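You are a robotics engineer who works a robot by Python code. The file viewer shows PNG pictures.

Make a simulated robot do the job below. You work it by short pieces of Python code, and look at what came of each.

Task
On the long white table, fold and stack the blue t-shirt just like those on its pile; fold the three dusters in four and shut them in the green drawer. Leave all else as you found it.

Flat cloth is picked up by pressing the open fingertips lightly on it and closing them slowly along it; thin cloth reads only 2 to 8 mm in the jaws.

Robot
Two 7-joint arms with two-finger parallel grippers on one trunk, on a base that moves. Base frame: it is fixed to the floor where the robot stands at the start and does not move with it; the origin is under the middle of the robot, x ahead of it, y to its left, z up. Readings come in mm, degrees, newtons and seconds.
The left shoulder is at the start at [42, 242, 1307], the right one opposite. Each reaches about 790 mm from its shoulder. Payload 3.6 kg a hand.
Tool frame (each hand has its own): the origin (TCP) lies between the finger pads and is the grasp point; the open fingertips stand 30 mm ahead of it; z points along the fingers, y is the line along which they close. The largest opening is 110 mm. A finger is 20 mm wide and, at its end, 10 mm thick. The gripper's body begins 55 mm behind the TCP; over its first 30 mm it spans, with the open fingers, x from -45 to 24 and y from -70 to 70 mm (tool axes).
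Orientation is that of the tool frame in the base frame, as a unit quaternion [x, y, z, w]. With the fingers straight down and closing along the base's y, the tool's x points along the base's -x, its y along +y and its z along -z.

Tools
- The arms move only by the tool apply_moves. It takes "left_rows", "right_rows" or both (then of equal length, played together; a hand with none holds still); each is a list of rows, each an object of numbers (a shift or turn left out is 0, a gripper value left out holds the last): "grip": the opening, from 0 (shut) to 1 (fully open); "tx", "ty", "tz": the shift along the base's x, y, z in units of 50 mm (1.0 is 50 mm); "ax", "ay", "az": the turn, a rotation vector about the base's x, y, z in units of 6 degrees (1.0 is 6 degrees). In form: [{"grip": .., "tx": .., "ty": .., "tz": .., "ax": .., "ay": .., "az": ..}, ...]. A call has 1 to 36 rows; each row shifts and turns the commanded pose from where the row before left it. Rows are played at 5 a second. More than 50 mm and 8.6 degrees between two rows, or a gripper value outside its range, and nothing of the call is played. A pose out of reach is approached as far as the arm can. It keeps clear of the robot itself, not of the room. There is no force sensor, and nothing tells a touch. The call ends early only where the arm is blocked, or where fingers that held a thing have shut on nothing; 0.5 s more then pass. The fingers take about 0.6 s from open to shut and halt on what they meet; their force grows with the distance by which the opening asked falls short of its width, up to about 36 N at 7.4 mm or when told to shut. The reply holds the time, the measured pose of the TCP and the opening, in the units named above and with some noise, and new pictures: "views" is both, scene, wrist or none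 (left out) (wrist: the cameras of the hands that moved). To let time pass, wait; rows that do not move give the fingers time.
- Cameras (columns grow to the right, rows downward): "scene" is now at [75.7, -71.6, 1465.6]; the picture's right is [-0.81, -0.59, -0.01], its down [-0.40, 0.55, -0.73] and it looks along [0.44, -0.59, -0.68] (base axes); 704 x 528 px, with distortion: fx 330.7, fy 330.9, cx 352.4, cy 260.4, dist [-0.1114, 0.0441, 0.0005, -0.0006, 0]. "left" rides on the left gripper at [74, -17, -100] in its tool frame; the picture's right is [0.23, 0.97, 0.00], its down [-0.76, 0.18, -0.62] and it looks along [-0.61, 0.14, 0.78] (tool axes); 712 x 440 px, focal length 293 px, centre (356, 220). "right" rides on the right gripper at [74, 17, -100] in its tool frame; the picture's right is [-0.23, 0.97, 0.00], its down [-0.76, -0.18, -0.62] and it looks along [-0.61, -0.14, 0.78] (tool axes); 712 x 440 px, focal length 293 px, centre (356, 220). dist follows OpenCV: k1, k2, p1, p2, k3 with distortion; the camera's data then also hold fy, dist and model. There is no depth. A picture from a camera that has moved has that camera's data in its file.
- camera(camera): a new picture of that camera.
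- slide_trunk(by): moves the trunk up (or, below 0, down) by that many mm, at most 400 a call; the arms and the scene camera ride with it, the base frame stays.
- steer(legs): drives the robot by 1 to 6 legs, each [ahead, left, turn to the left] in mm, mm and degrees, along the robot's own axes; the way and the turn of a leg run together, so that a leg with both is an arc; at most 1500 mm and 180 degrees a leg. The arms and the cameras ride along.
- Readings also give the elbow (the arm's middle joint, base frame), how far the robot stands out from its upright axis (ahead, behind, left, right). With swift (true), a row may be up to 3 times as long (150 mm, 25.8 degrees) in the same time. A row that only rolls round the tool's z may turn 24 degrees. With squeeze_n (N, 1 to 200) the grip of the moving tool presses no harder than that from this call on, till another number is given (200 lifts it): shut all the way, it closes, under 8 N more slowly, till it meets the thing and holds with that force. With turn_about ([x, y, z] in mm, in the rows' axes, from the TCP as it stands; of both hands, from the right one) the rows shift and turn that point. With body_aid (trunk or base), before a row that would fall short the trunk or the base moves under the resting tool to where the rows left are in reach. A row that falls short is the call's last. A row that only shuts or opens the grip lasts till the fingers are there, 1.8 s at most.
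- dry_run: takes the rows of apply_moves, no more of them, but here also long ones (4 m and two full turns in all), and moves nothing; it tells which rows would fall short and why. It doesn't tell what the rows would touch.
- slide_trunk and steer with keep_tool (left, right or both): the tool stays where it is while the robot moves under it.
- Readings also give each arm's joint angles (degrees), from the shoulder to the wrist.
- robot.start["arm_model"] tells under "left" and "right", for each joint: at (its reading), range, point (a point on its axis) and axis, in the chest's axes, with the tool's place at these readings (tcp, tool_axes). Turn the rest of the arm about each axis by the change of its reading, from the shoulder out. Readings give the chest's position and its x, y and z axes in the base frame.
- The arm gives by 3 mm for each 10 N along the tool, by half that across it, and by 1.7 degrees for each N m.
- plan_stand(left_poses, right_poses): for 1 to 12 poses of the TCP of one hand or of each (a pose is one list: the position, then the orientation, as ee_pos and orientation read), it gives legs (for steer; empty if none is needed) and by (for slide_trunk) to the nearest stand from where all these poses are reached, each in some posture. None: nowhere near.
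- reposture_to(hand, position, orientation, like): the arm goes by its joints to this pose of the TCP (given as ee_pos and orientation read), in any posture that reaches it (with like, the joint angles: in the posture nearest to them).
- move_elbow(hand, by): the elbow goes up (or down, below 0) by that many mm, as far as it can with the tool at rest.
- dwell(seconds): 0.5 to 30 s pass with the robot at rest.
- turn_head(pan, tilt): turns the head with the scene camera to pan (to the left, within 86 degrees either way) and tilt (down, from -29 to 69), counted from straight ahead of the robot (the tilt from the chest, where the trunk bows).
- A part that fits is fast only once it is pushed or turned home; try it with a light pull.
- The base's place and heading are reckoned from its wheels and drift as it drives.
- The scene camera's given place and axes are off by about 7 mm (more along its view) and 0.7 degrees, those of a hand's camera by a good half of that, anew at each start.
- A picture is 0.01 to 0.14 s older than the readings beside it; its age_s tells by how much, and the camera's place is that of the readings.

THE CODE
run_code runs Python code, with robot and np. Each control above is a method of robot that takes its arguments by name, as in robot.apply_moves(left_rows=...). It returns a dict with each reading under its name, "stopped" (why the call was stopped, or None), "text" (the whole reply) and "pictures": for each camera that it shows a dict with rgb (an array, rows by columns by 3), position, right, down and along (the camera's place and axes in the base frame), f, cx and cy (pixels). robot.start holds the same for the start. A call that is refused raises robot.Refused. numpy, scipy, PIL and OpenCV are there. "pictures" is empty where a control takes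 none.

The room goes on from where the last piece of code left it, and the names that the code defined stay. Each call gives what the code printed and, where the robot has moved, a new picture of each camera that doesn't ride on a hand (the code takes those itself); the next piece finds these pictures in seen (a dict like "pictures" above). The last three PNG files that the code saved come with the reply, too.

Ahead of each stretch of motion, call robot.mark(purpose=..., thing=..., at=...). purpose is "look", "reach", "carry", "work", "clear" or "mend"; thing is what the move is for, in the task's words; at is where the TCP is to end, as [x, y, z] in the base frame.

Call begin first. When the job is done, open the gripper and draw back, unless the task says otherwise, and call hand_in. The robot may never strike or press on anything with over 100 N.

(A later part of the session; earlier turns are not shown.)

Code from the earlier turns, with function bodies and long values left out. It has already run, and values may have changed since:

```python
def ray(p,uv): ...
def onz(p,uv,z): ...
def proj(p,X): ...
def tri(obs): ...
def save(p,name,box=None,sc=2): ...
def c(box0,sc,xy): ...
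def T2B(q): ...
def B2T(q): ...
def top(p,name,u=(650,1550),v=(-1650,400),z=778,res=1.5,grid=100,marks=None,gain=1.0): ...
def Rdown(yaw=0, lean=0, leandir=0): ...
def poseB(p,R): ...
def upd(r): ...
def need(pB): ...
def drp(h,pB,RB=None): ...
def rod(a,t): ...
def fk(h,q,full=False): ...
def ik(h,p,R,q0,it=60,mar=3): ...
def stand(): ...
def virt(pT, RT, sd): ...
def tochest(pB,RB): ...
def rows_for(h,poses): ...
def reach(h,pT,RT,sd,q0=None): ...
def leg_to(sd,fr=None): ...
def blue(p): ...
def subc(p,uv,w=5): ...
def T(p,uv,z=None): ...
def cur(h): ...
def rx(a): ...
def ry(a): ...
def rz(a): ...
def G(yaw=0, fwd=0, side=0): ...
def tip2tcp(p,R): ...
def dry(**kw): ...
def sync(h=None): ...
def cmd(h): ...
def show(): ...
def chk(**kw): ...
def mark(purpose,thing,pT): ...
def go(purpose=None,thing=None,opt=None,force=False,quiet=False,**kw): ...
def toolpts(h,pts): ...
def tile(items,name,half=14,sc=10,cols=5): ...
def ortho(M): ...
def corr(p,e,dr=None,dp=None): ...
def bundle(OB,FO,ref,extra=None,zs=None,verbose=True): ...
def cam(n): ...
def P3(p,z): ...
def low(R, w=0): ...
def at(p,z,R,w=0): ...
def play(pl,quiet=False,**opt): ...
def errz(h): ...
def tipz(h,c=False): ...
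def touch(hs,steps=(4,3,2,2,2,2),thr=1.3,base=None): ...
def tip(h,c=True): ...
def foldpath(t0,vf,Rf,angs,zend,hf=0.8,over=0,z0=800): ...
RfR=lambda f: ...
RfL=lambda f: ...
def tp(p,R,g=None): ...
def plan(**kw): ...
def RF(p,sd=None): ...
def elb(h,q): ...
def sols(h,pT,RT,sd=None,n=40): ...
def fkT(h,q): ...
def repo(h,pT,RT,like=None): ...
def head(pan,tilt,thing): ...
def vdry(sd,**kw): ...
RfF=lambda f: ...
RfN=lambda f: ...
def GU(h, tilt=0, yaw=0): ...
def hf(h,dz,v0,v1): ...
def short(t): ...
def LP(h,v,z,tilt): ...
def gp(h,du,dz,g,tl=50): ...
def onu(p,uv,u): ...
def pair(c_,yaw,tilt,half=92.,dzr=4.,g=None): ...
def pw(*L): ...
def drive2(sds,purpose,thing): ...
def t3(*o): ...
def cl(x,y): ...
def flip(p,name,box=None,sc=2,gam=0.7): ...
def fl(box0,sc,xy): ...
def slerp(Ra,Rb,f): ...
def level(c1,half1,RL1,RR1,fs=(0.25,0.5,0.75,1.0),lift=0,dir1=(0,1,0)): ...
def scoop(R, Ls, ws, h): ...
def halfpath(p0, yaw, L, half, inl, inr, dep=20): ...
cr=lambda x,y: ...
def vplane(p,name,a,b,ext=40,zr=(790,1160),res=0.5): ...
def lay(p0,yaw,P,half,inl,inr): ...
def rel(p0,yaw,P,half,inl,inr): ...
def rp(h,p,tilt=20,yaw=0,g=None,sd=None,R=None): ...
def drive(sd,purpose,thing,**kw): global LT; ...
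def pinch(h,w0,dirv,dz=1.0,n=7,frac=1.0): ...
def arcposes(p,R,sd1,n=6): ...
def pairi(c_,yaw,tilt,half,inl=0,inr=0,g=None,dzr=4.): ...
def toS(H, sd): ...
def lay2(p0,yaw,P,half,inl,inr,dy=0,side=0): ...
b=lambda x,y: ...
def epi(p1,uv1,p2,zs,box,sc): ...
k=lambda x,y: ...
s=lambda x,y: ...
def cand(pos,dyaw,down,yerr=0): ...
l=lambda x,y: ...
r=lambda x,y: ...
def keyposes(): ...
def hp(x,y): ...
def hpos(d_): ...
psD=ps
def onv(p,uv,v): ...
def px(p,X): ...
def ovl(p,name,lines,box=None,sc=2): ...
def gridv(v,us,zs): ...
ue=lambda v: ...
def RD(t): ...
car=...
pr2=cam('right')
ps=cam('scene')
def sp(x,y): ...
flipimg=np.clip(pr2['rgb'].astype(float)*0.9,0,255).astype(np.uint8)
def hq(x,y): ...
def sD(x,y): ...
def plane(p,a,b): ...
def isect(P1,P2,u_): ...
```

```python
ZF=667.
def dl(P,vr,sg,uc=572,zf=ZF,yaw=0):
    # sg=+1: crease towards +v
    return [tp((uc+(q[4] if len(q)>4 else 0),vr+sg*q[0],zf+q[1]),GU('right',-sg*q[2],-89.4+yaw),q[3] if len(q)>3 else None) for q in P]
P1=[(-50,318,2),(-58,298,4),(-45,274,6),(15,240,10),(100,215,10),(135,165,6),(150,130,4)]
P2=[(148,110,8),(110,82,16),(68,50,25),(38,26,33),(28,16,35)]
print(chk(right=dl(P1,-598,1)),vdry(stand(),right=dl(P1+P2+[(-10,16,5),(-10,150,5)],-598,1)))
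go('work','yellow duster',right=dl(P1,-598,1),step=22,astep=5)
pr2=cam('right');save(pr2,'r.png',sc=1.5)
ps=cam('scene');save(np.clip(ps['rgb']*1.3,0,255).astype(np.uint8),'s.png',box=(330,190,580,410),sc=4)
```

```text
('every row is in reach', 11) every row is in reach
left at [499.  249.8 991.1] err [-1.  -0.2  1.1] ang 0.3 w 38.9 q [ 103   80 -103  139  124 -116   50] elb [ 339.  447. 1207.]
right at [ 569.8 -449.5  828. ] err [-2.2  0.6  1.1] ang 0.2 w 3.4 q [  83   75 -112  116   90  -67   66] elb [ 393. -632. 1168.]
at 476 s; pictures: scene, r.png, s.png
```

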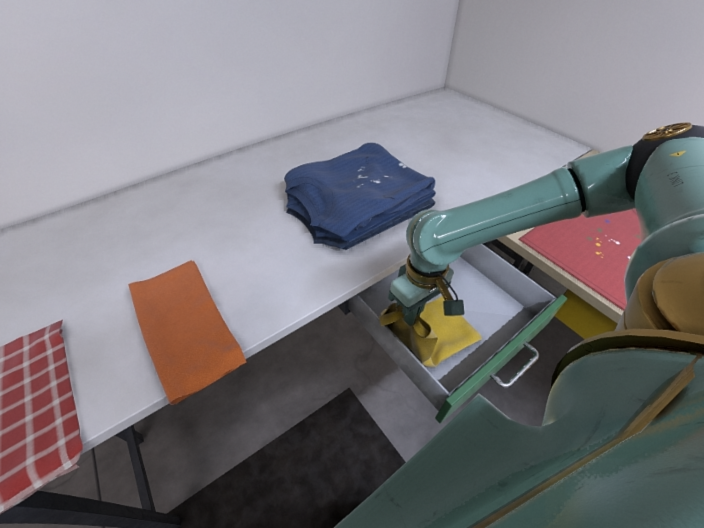

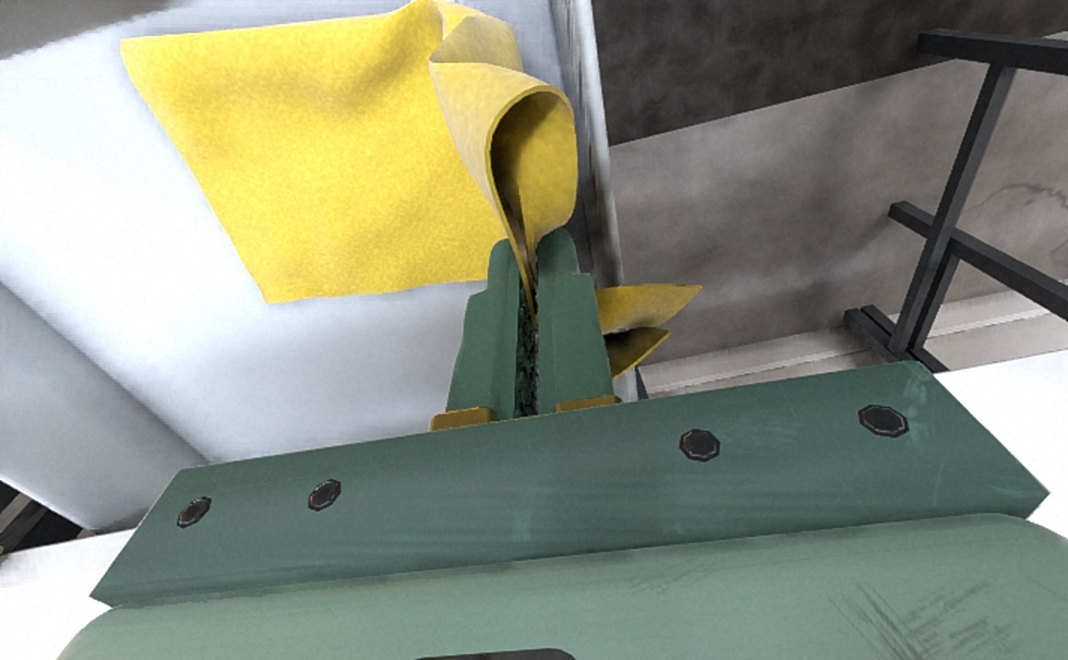

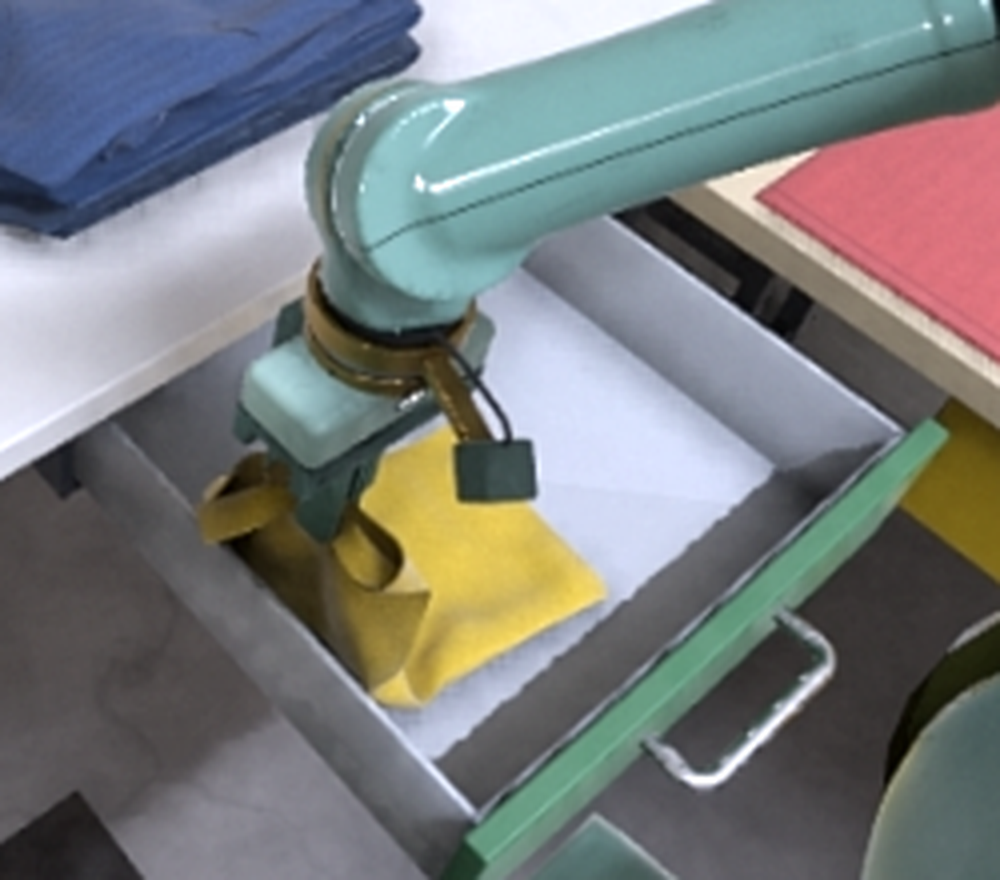

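```python
def sp(x,y): return (330+x/4-0.375,190+y/4-0.375)
print('near corner',t3((ps,sp(605,597)),(pr2,hq(121,41))),'far corner',t3((ps,sp(450,425)),(pr2,hq(268,303))))
print([T(pr2,hq(*xy),z).round() for xy,z in[((121,41),680),((190,180),672),((268,303),671),((480,280),671),((380,14),680)]])
top(pr2,'t.png',u=(440,720),v=(-680,-400),z=673,res=0.35,grid=25)
```

```text
near corner (array([ 480., -606.,  688.]), [0.3, 0.3]) far corner (array([ 627., -635.,  672.]), [1.8, 1.8])
[array([ 480., -612.,  680.]), array([ 542., -630.,  672.]), array([ 627., -637.,  671.]), array([ 645., -494.,  671.]), array([ 495., -495.,  680.])]
at 476 s; pictures: t.png
```

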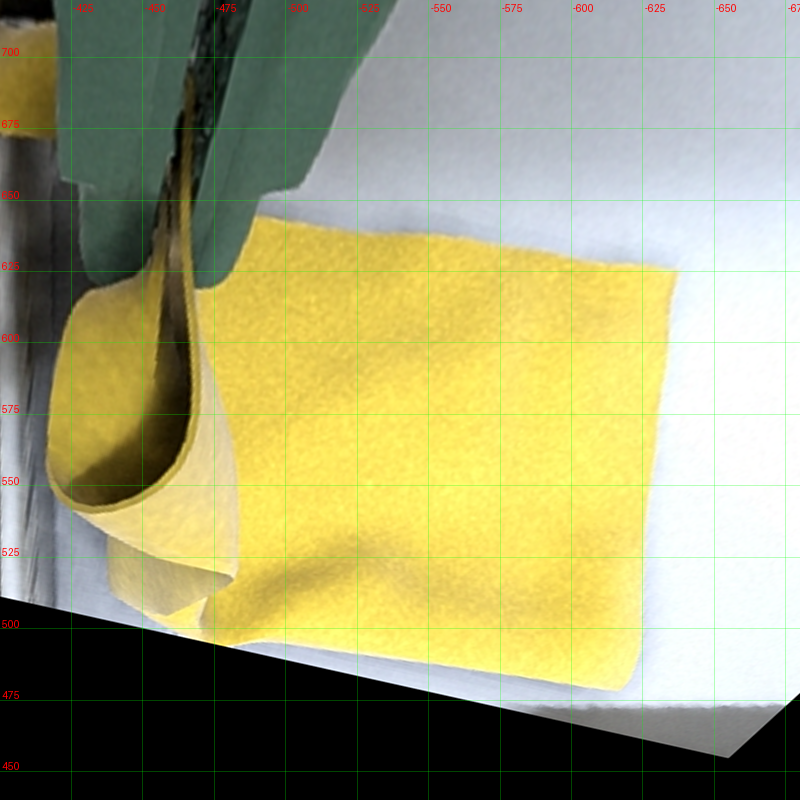

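```python
def dl2(P,p0,ang,zf=ZF,side=0):
    # ang: direction raw edge -> crease in the table frame (90 = +v, -90 = -v); q=(x,z,tilt[,grip[,yaw share]])
    e=rz(ang).apply([1,0,0]);n_=rz(ang).apply([0,1,0]);sg=1 if ang>0 else -1;out=[]
    for q in P:
        k_=q[4] if len(q)>4 else 1
        out.append(tp(np.r_[p0,zf]+e*q[0]+n_*side+[0,0,q[1]],GU('right',-sg*q[2],-90+(ang-90*sg)*k_),q[3] if len(q)>3 else None))
    return out
P2=[(165,113,8,None,0.4),(120,95,16,None,0.8),(76,64,25),(42,33,33),(27,19,35)]
w_=dl2(P2,(553,-628),82.7)
print(chk(right=w_))
go('work','yellow duster',right=w_,step=16,astep=4)
pr2=cam('right');save(pr2,'r.png',sc=1.7)
ps=cam('scene');save(np.clip(ps['rgb']*1.3,0,255).astype(np.uint8),'s.png',box=(350,220,550,400),sc=5)
```

```text
('every row is in reach', 7)
left at [498.9 249.7 991.1] err [-1.1 -0.3  1.1] ang 0.3 w 38.9 q [ 103   80 -103  139  124 -116   50] elb [ 339.  447. 1207.]
right at [ 552.5 -618.1  711.9] err [-1.7  0.2  1.3] ang 0.2 w 3.4 q [ 37  65 -78  46 165 -73 -24] elb [ 373. -609. 1071.]
at 479 s; pictures: scene, r.png, s.png
```

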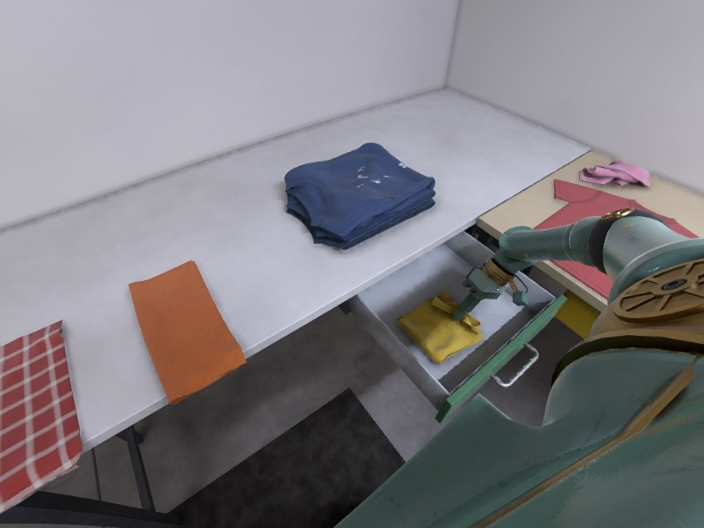

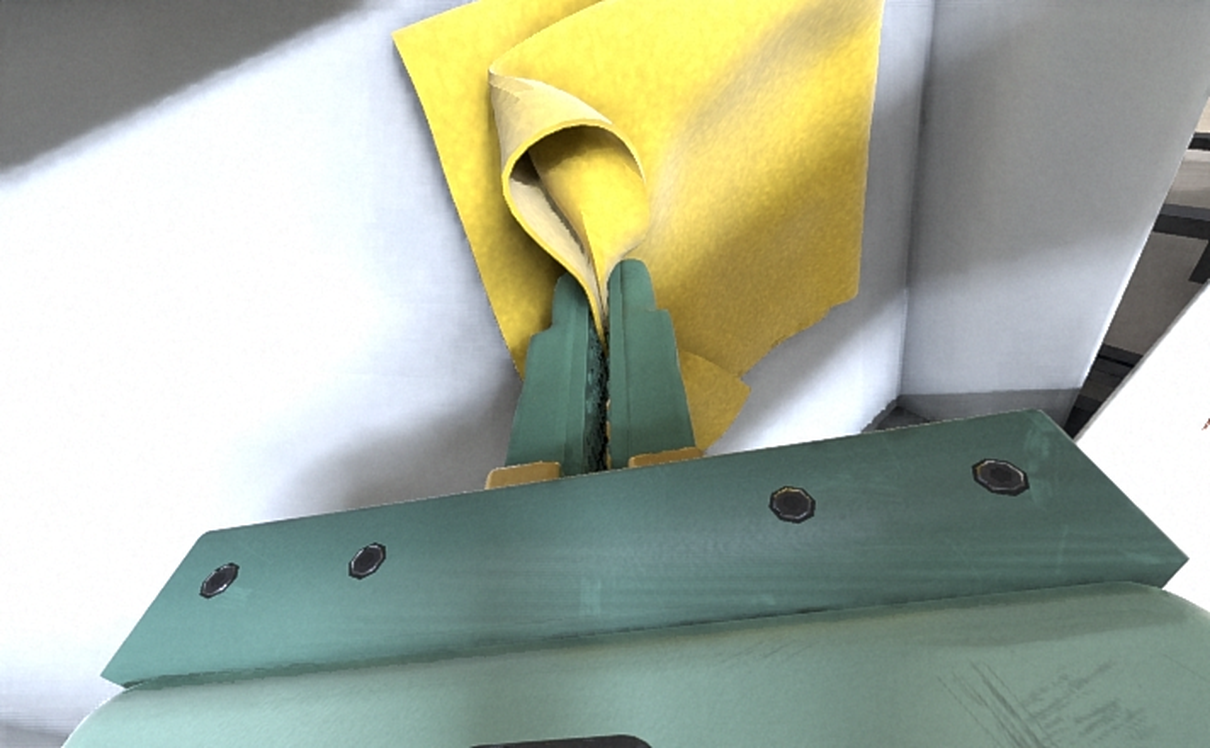

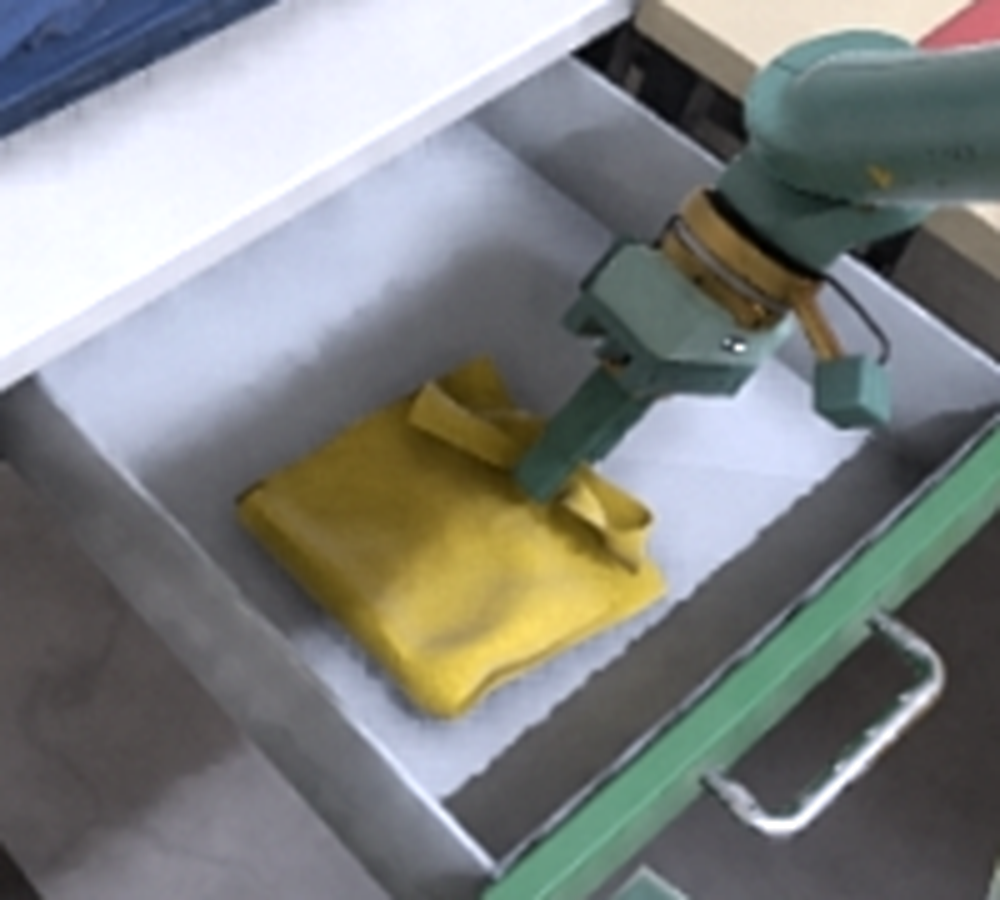

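```python
P3_=[(25,19,32,14),(12,18,20,22),(-5,16,10,26),(-24,15,5,26),(-30,40,3,26),(-20,120,0,30)]
w_=dl2(P3_,(553,-628),82.7)
print(chk(right=w_))
go('clear','yellow duster',right=w_[:4],step=9,astep=4.5,quiet=True)
go('clear','yellow duster',right=w_[4:],step=35)
pr2=cam('right');save(pr2,'r.png',sc=1.7)
ps=cam('scene');save(np.clip(ps['rgb']*1.3,0,255).astype(np.uint8),'s.png',box=(350,220,550,400),sc=5)
```

```text
('every row is in reach', 8)
left at [498.9 249.7 991. ] err [-1.1 -0.3  1. ] ang 0.3 w 38.9 q [ 103   80 -103  139  124 -116   50] elb [ 339.  447. 1207.]
right at [ 548.3 -648.2  818.6] err [-2.2 -0.4  1.6] ang 0.2 w 28.3 q [ 50  89 -80  94 102 -62  32] elb [ 319. -651. 1183.]
at 483 s; pictures: scene, r.png, s.png
```

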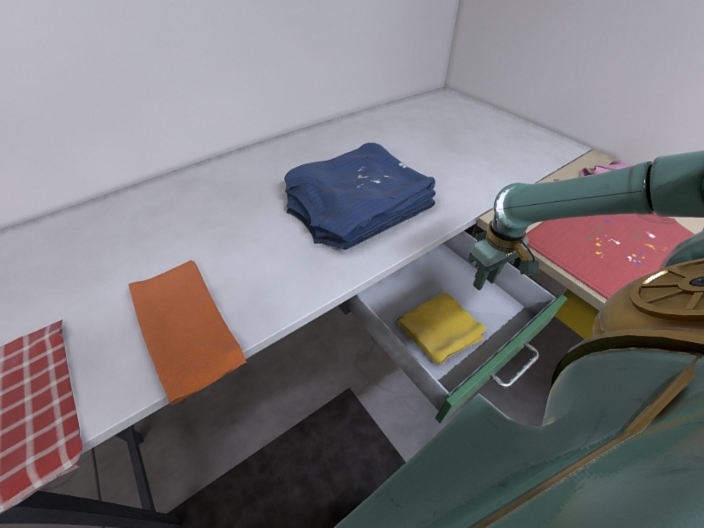

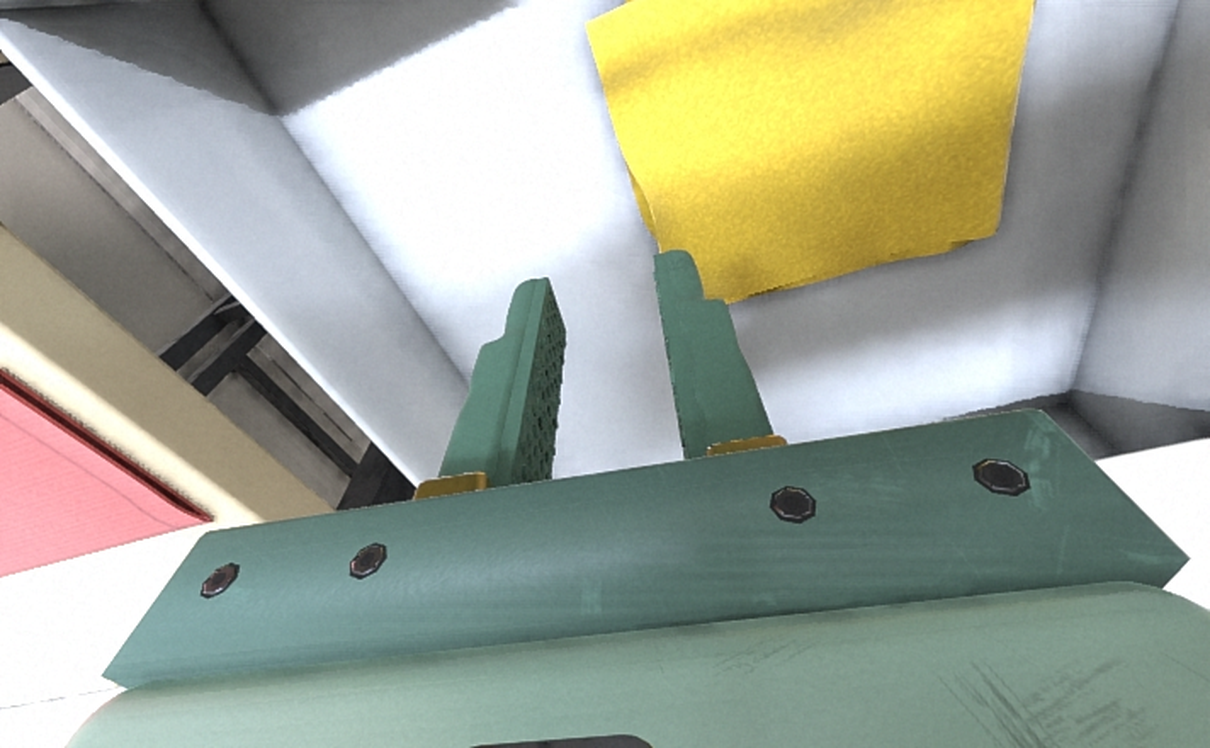

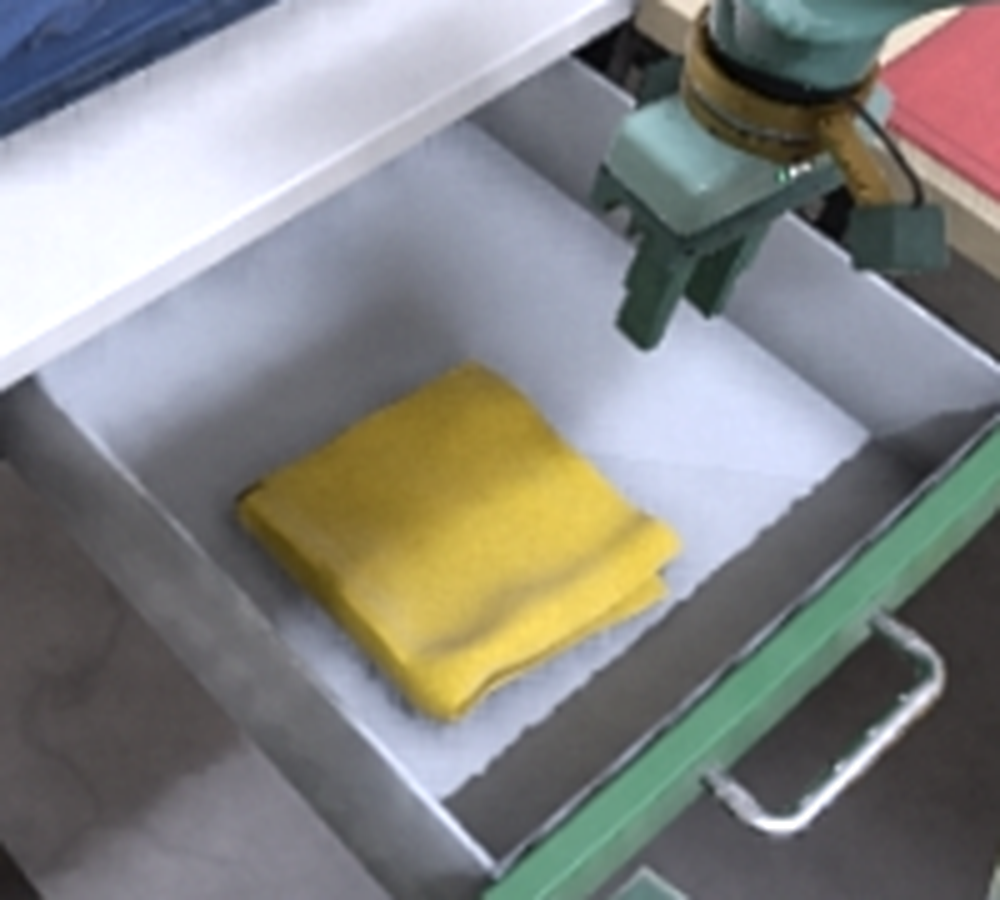

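```python
top(ps,'t.png',u=(420,760),v=(-800,-400),z=678,res=0.45,grid=25,gain=1.2)
def dl3(P,p0,ang,zf=ZF,side=0):
    # camera towards +u, crease towards -v (ang about -90)
    e=rz(ang).apply([1,0,0]);n_=rz(ang).apply([0,1,0]);out=[]
    for q in P:
        k_=q[4] if len(q)>4 else 1
        out.append(tp(np.r_[p0,zf]+e*q[0]+n_*side+[0,0,q[1]],GU('right',-q[2],90+(ang+90)*k_),q[3] if len(q)>3 else None))
    return out
RO=GU('right',55,0.6);R0=cmd('right')[1]
way=[tp((560,-560,850),slerp(R0,RO,0.2),36),tp((590,-300,860),slerp(R0,RO,0.7),40),tp((610,-110,828),RO,44),tp((635,-74,800),RO,44)]
print(chk(right=way))
carO=[tp((697,-74,808),RO),tp((702,-74,860),GU('right',48,0)),tp((718,-74,960),GU('right',35,0)),tp((738,-76,1055),GU('right',23,0)),tp((730,-90,1105),GU('right',18,5)),
     tp((660,-250,1110),G(125,0,0)*ry(0)),tp((580,-450,1080),GU('right',0,70)),tp((545,-570,1005),GU('right',0,90))]
def lean(R,t,d): return rz(d)*ry(-t)*rz(-d)*R
carO[5]=tp((680,-250,1110),lean(GU('right',0,35),14,0));carO[6]=tp((590,-450,1080),lean(GU('right',0,70),8,-20))
layO=dl3([(-58,298,4),(-45,274,6),(15,240,10),(90,215,10),(125,165,6),(140,130,4),(140,113,8),(120,95,16),(76,64,25),(42,33,33),(27,19,35),(-24,15,5),(-20,120,0)],(545,-630),-90)
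print(vdry(stand(),right=way+carO+layO))
```

```text
('every row is in reach', 18)
every row is in reach
at 483 s; pictures: scene, t.png
```

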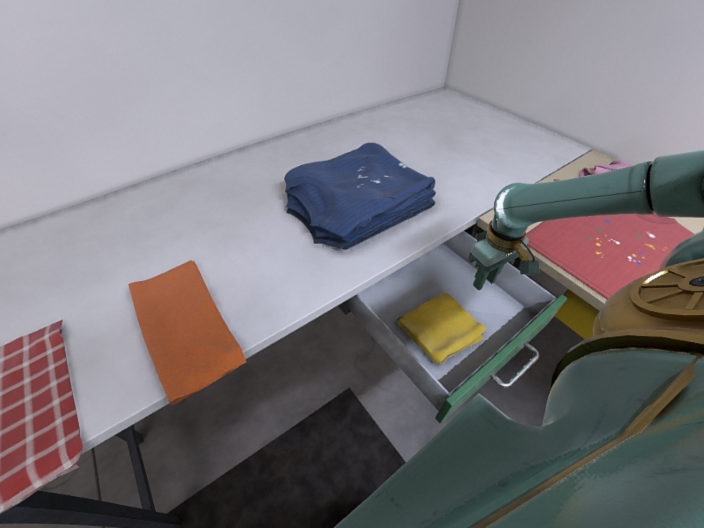

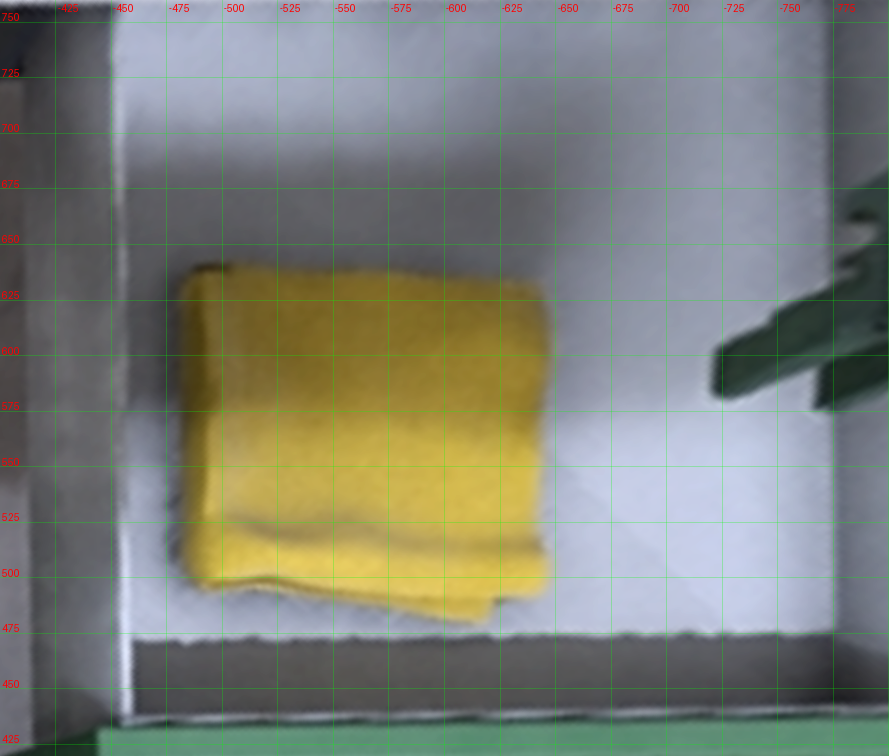

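```python
go('reach','orange duster',right=way)
pr1=cam('right')
edge=[([(ue(v_),v_,z_) for v_ in np.linspace(-170,80,8)],'green') for z_ in (801,776)]
ovl(pr1,'r.png',gridv(-73,range(650,711,10),range(770,831,10))+edge,box=(200,0,440,290),sc=3.6)
ps=cam('scene')
```

```text
left at [499.  249.9 991.1] err [-1.  -0.1  1.1] ang 0.3 w 38.9 q [ 103   80 -103  139  123 -116   50] elb [ 339.  447. 1207.]
right at [608.8 -73.6 818.9] err [-1.6  0.7  1.7] ang 0.1 w 42.4 q [  58    8 -109  102   35 -120   60] elb [ 517. -348. 1000.]
at 487 s; pictures: scene, r.png
```

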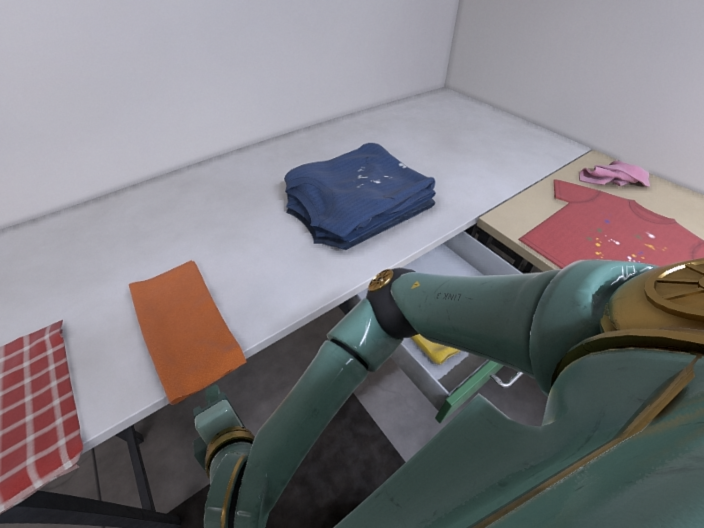

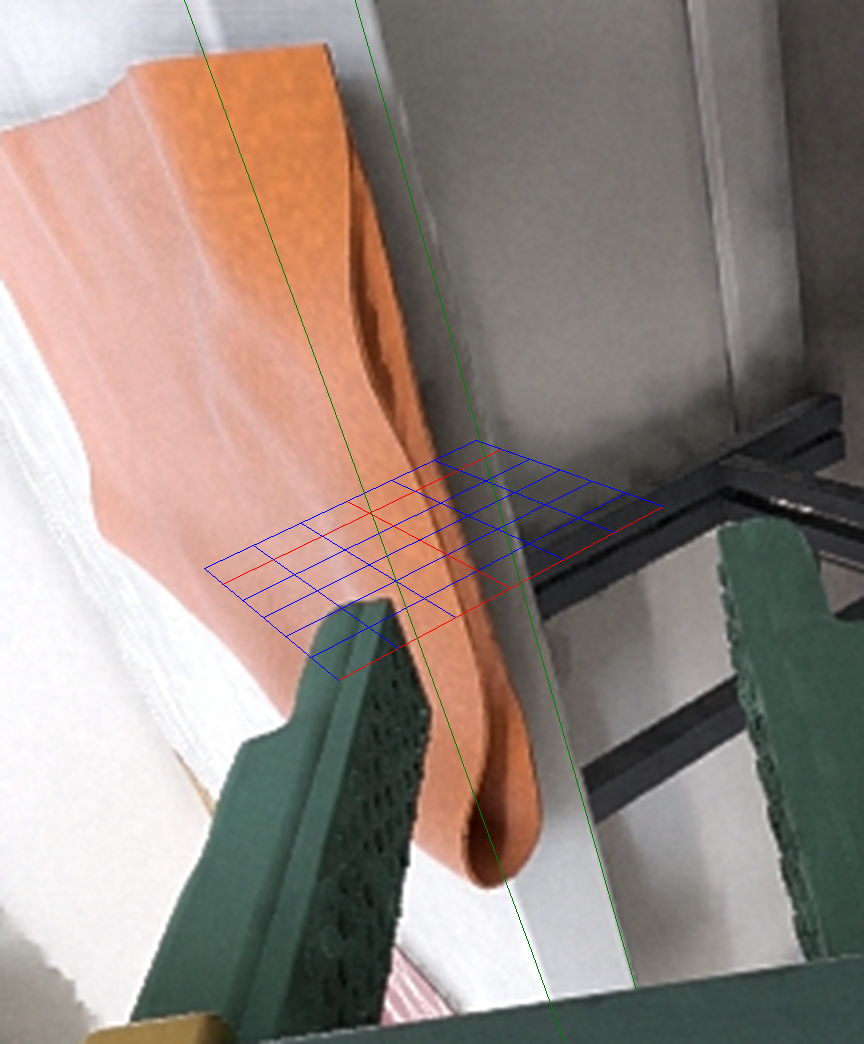

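```python
Ls=[(660,-73,778),(686,-73,779),(690,-73,790),(691.5,-73,799)]
sc_=scoop(RO,Ls,[50,50,34,16],'right')
last=sc_[-1]
go('reach','orange duster',right=sc_,step=14,quiet=True)
go('reach','orange duster',right=[(last[0],last[1],0)])
pr2=cam('right');save(pr2,'r.png',box=(200,0,520,320),sc=3)
print(tip('right',False))
print(chk(right=carO[1:]),vdry(stand(),right=carO[1:]+layO))
```

```text
left at [499.  249.9 991. ] err [-1.  -0.1  1. ] ang 0.3 w 38.9 q [ 102   80 -103  139  123 -116   50] elb [ 339.  447. 1207.]
right at [671.3 -72.6 825.2] err [-0.2  0.6  2.4] ang 0.2 w 2.5 q [  65    7 -109   95   35 -107   54] elb [ 541. -344. 1031.]
[695.9 -72.5 808. ]
('every row is in reach', 23) every row is in reach
at 489 s; pictures: scene, r.png
```

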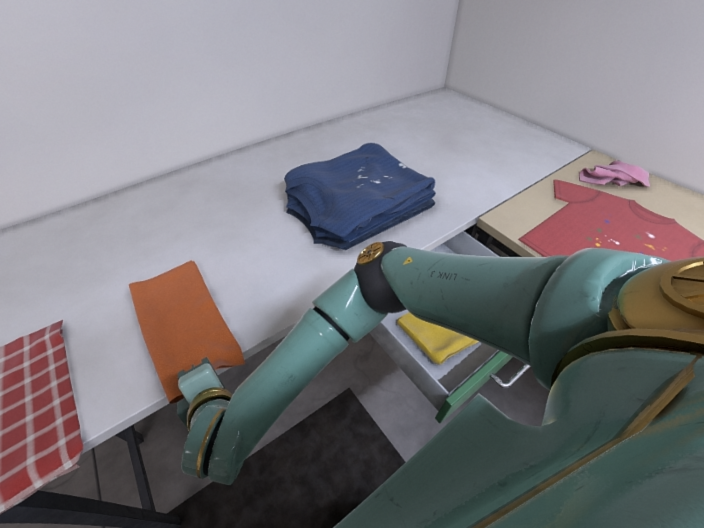

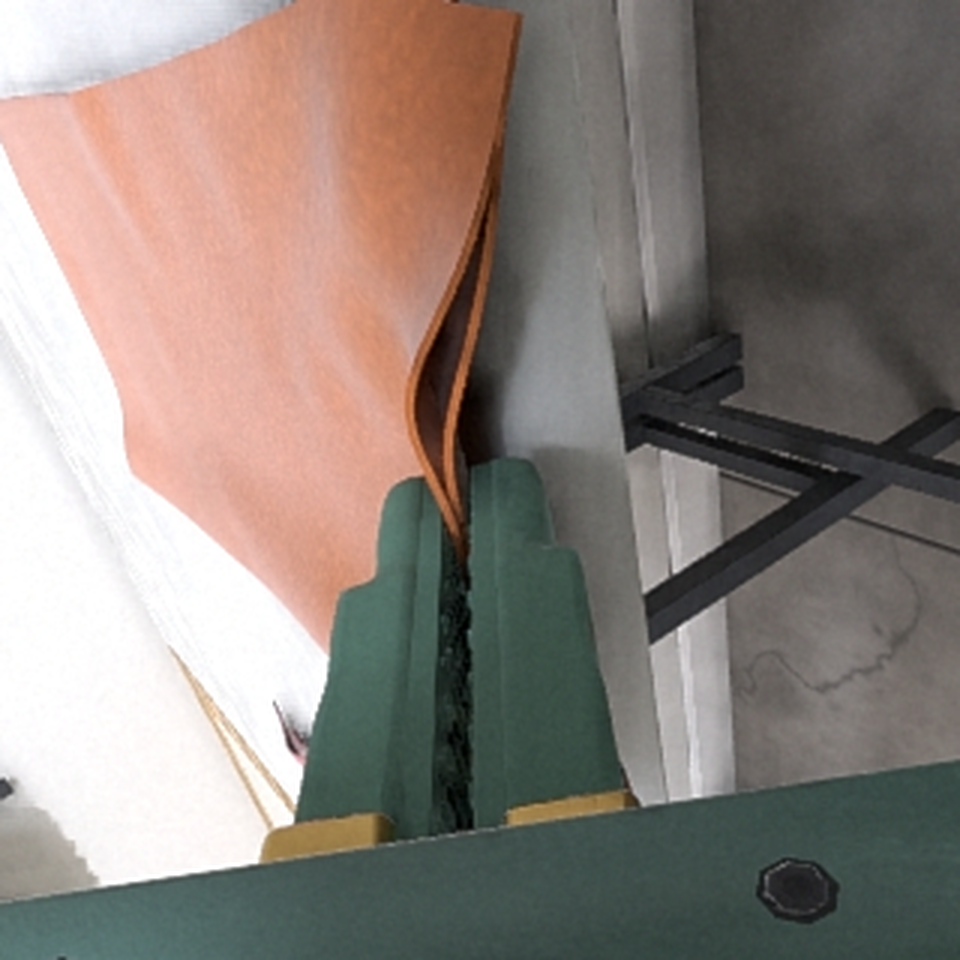

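```python
carO[4]=tp((730,-92,1110),GU('right',18,5));carO[5]=tp((680,-250,1115),lean(GU('right',0,35),14,0));carO[6]=tp((595,-450,1088),lean(GU('right',0,70),8,-20))
carO[7]=tp((555,-565,1012),GU('right',0,90.6))
go('carry','orange duster',right=carO[1:],step=32,astep=6.5)
pr2=cam('right');save(pr2,'r.png',sc=1.5)
ps=cam('scene');save(np.clip(ps['rgb']*1.3,0,255).astype(np.uint8),'s.png',box=(340,150,590,410),sc=4)
```

```text
left at [498.9 249.7 991.1] err [-1.1 -0.3  1.1] ang 0.3 w 38.9 q [ 102   80 -103  139  123 -116   49] elb [ 339.  447. 1208.]
right at [ 553.7 -565.8 1043.5] err [-1.3 -0.8  1.5] ang 0.2 w 2.7 q [  70   99  -61  119  130 -109 -122] elb [ 278. -654. 1230.]
at 497 s; pictures: scene, r.png, s.png
```

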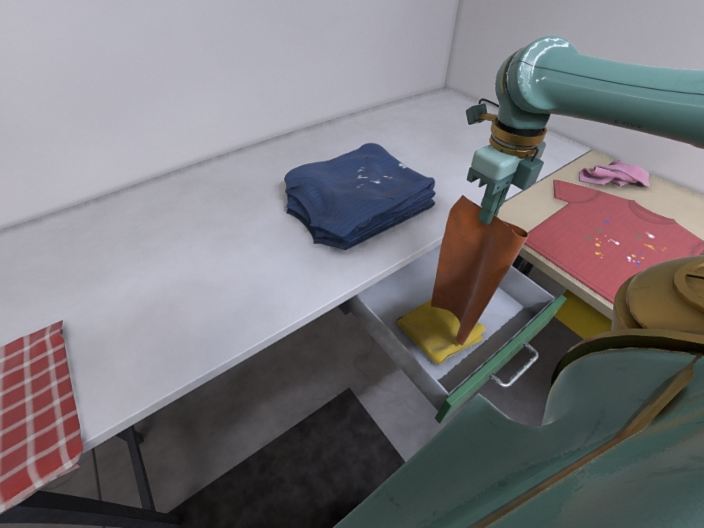

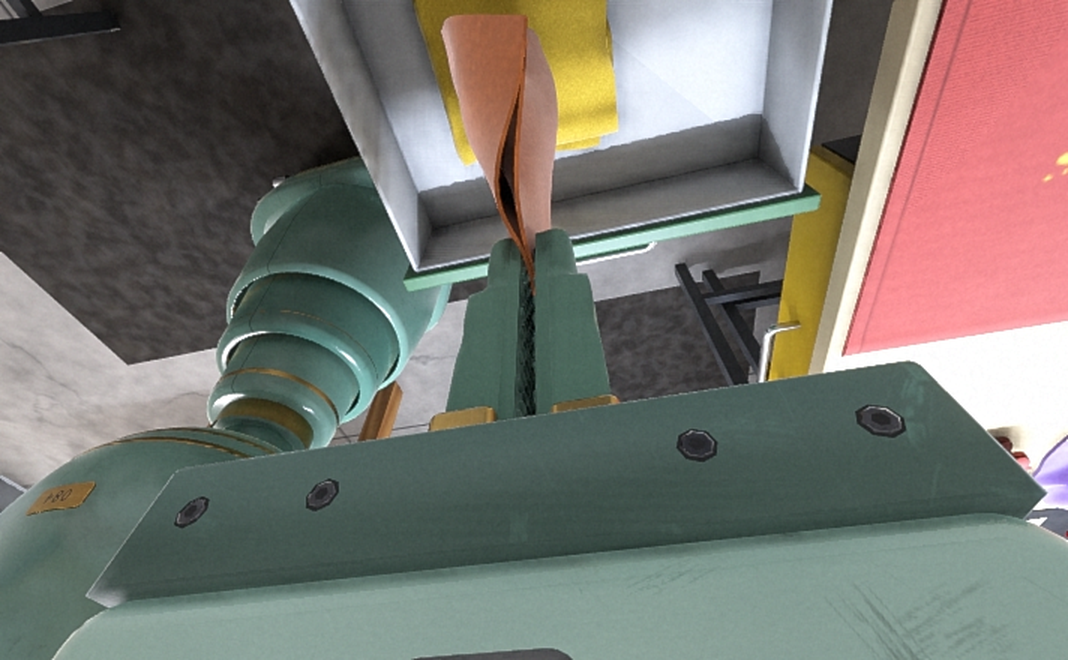

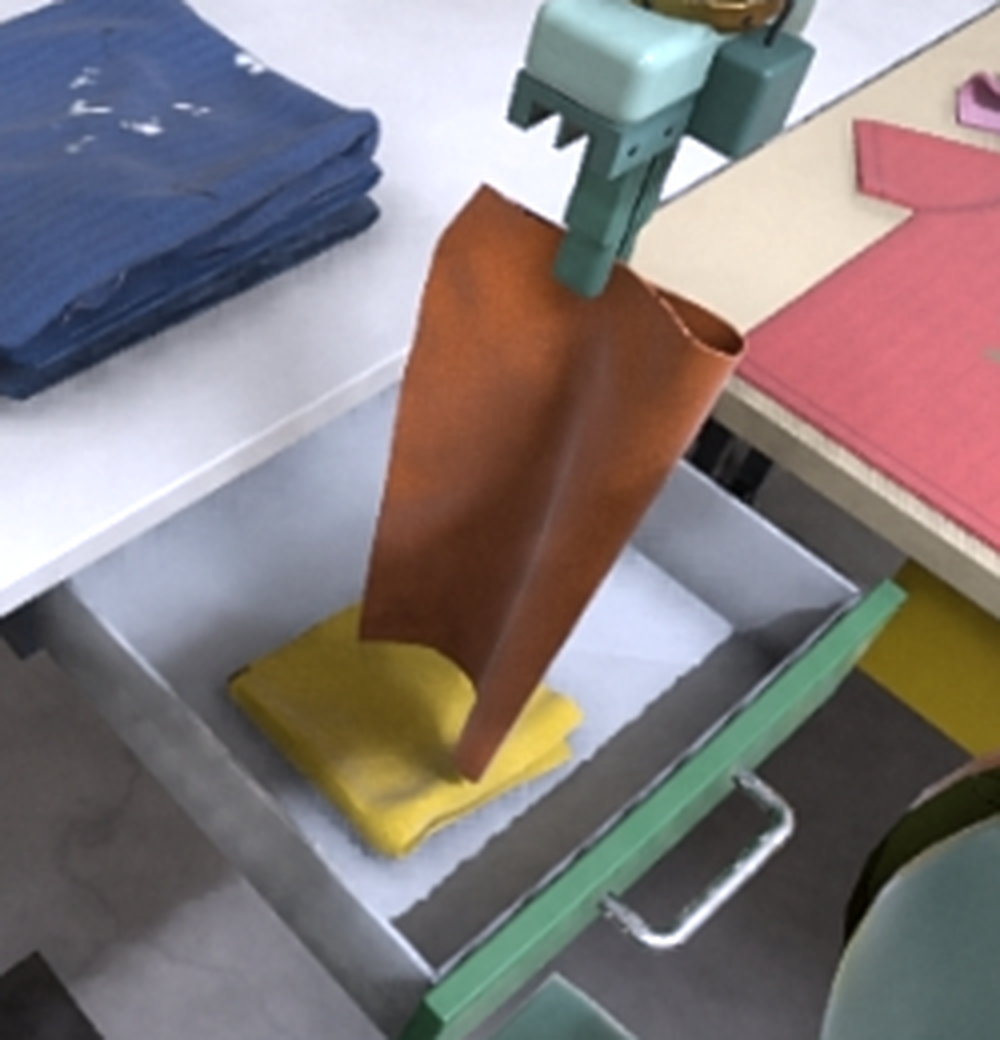

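```python
P1=[(-50,325,2),(-35,298,4),(25,262,8),(90,238,10),(132,222,10),(145,172,6),(140,144,5)]
w_=dl3(P1,(557,-620),-89.4)
print(chk(right=w_))
go('work','orange duster',right=w_,step=20,astep=5)
pr2=cam('right');save(pr2,'r.png',sc=1.5)
ps=cam('scene');save(np.clip(ps['rgb']*1.3,0,255).astype(np.uint8),'s.png',box=(360,200,590,400),sc=4.5)
top(pr2,'t.png',u=(420,700),v=(-800,-520),z=678,res=0.35,grid=25)
```

```text
('every row is in reach', 9)
left at [498.8 249.6 990.9] err [-1.2 -0.4  0.9] ang 0.3 w 38.9 q [ 103   80 -103  139  124 -116   50] elb [ 339.  447. 1206.]
right at [ 556.8 -757.6  841.7] err [-1.7 -0.2  0.8] ang 0.4 w 2.7 q [   4   84  -24   73  107  -72 -173] elb [ 316. -650. 1162.]
at 504 s; pictures: scene, r.png, s.png, t.png
```

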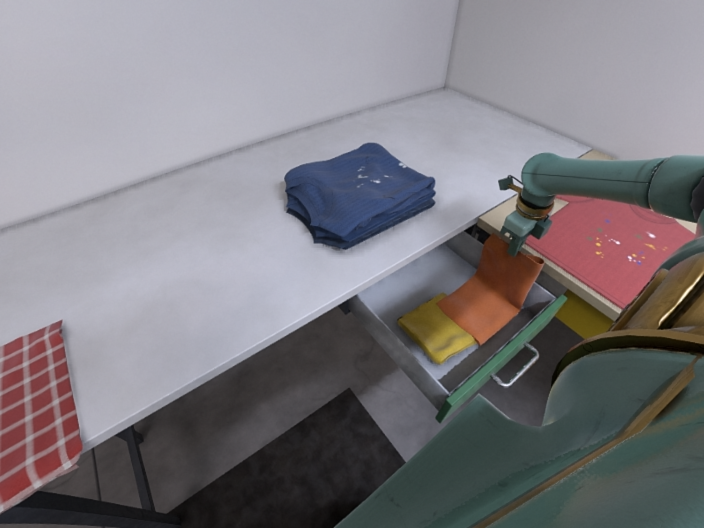

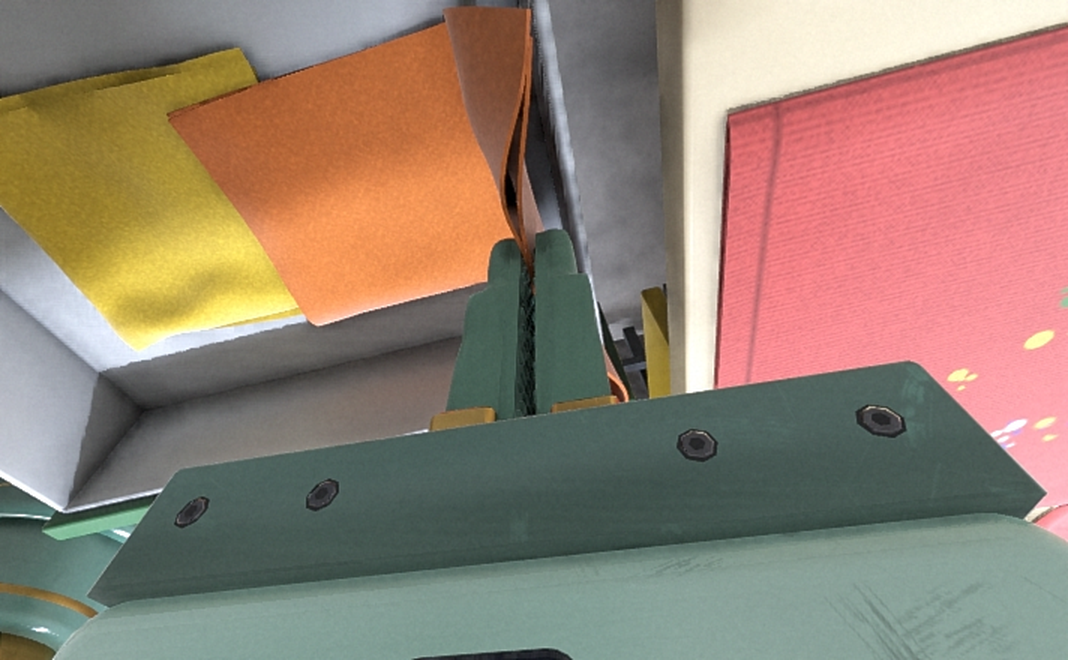

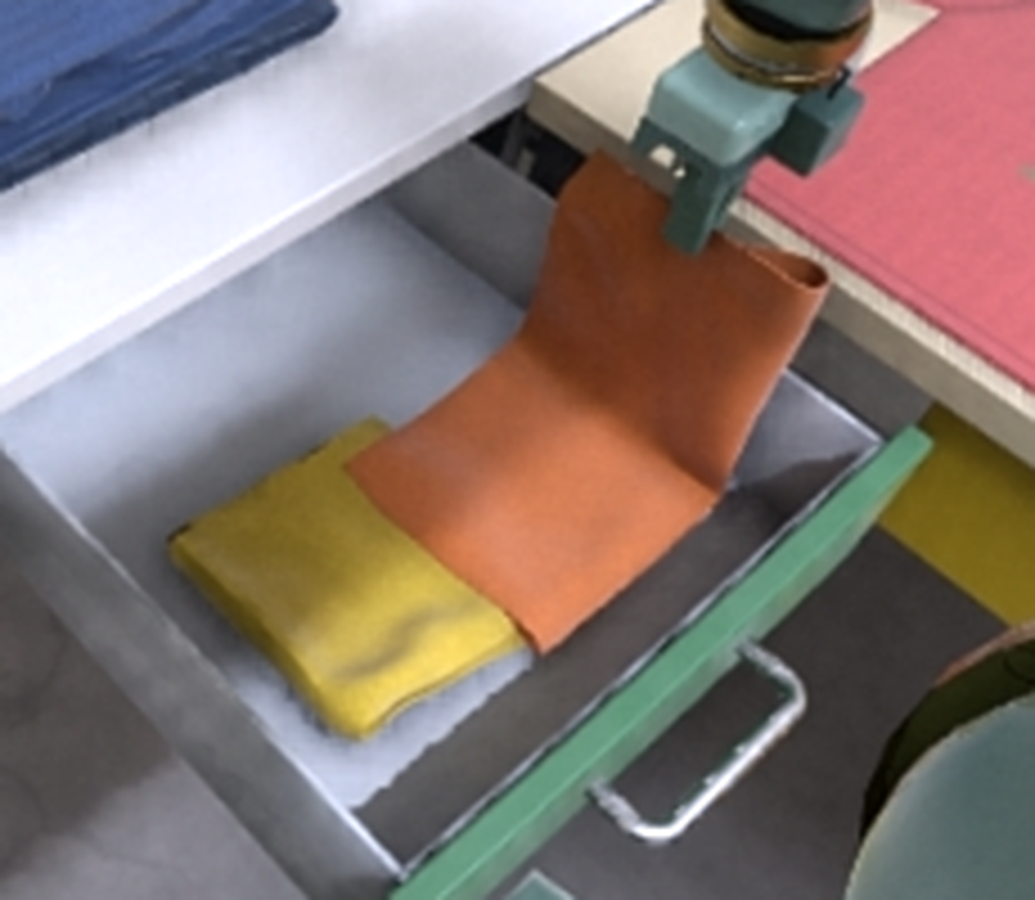

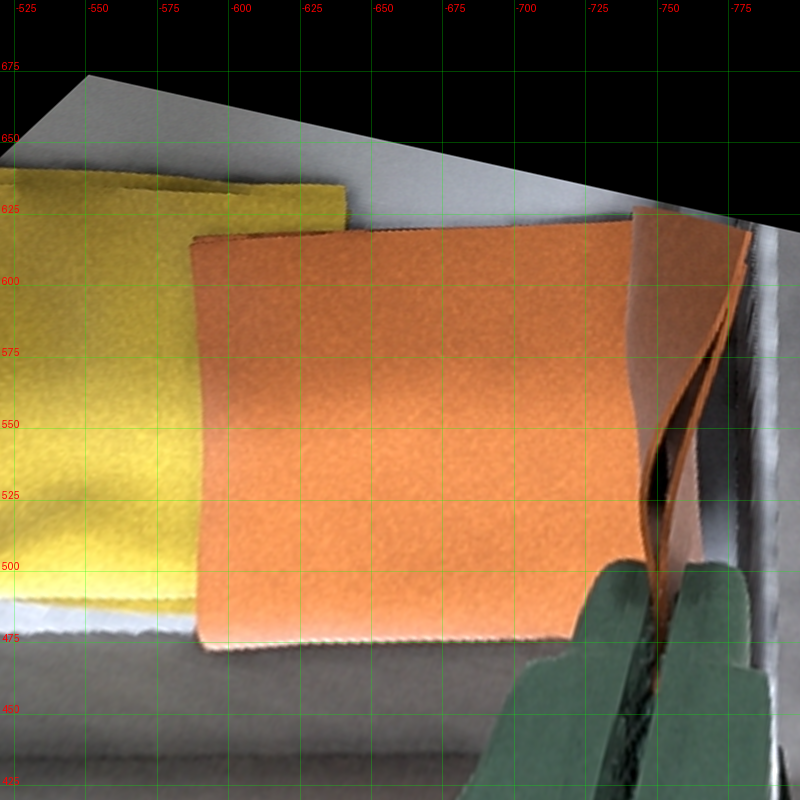

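```python
def sp(x,y): return (360+x/4.5-0.39,200+y/4.5-0.39)
print('far',t3((ps,sp(345,466)),(pr2,hq(167,117))),'near',t3((ps,sp(541,656)),(pr2,hq(316,324))),'yellow far raw',t3((ps,sp(378,418)),(pr2,hq(240,48))),'yel crease near',t3((ps,sp(355,733)),(pr2,hq(137,349))))
P2=[(150,128,10,None,0.4),(115,110,17,None,0.8),(72,80,26),(38,48,33),(21,32,35)]
P3_=[(19,32,32,14),(8,31,20,22),(-8,29,10,26),(-26,29,5,26),(-30,55,3,26),(-20,130,0,30)]
w_=dl3(P2,(549,-593),-88.5)
print(chk(right=w_),chk(right=w_+dl3(P3_,(549,-593),-88.5)))
```

```text
far (array([ 615., -593.,  687.]), [1.0, 1.0]) near (array([ 474., -594.,  680.]), [2.0, 2.0]) yellow far raw (array([ 633., -640.,  676.]), [1.7, 1.7]) yel crease near (array([ 496., -481.,  694.]), [0.3, 0.3])
('every row is in reach', 7) ('every row is in reach', 13)
at 504 s; pictures: scene
```

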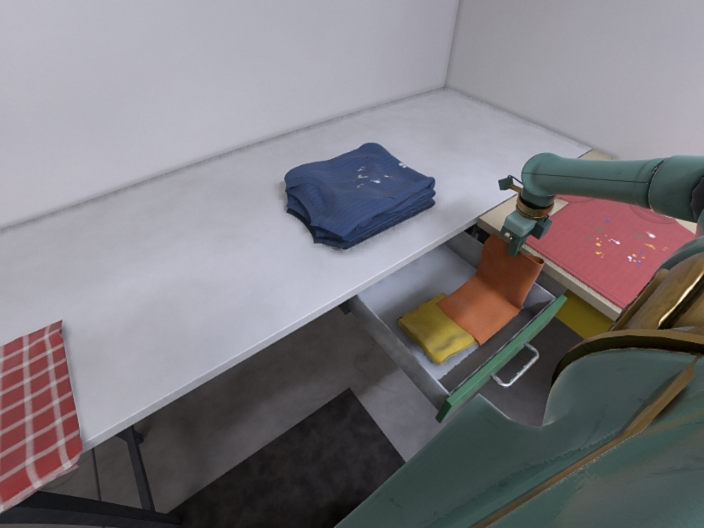

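```python
P2=[(150,128,10,None,0.4),(115,111,17,None,0.8),(72,82,26),(38,50,33),(20,34,35)]
go('work','orange duster',right=dl3(P2,(551,-594),-88.5),step=16,astep=4)
pr2=cam('right');save(pr2,'r.png',sc=1.7)
ps=cam('scene');save(np.clip(ps['rgb']*1.3,0,255).astype(np.uint8),'s.png',box=(360,200,590,400),sc=4.5)
```

```text
left at [499.  249.7 991.1] err [-1.  -0.3  1.1] ang 0.3 w 38.9 q [ 103   80 -103  139  123 -116   50] elb [ 339.  447. 1207.]
right at [ 550.4 -596.3  727. ] err [-0.7  0.5  1.4] ang 0.2 w 2.7 q [  11   58  -42   96   50 -100 -111] elb [ 323. -595. 1028.]
at 507 s; pictures: scene, r.png, s.png
```

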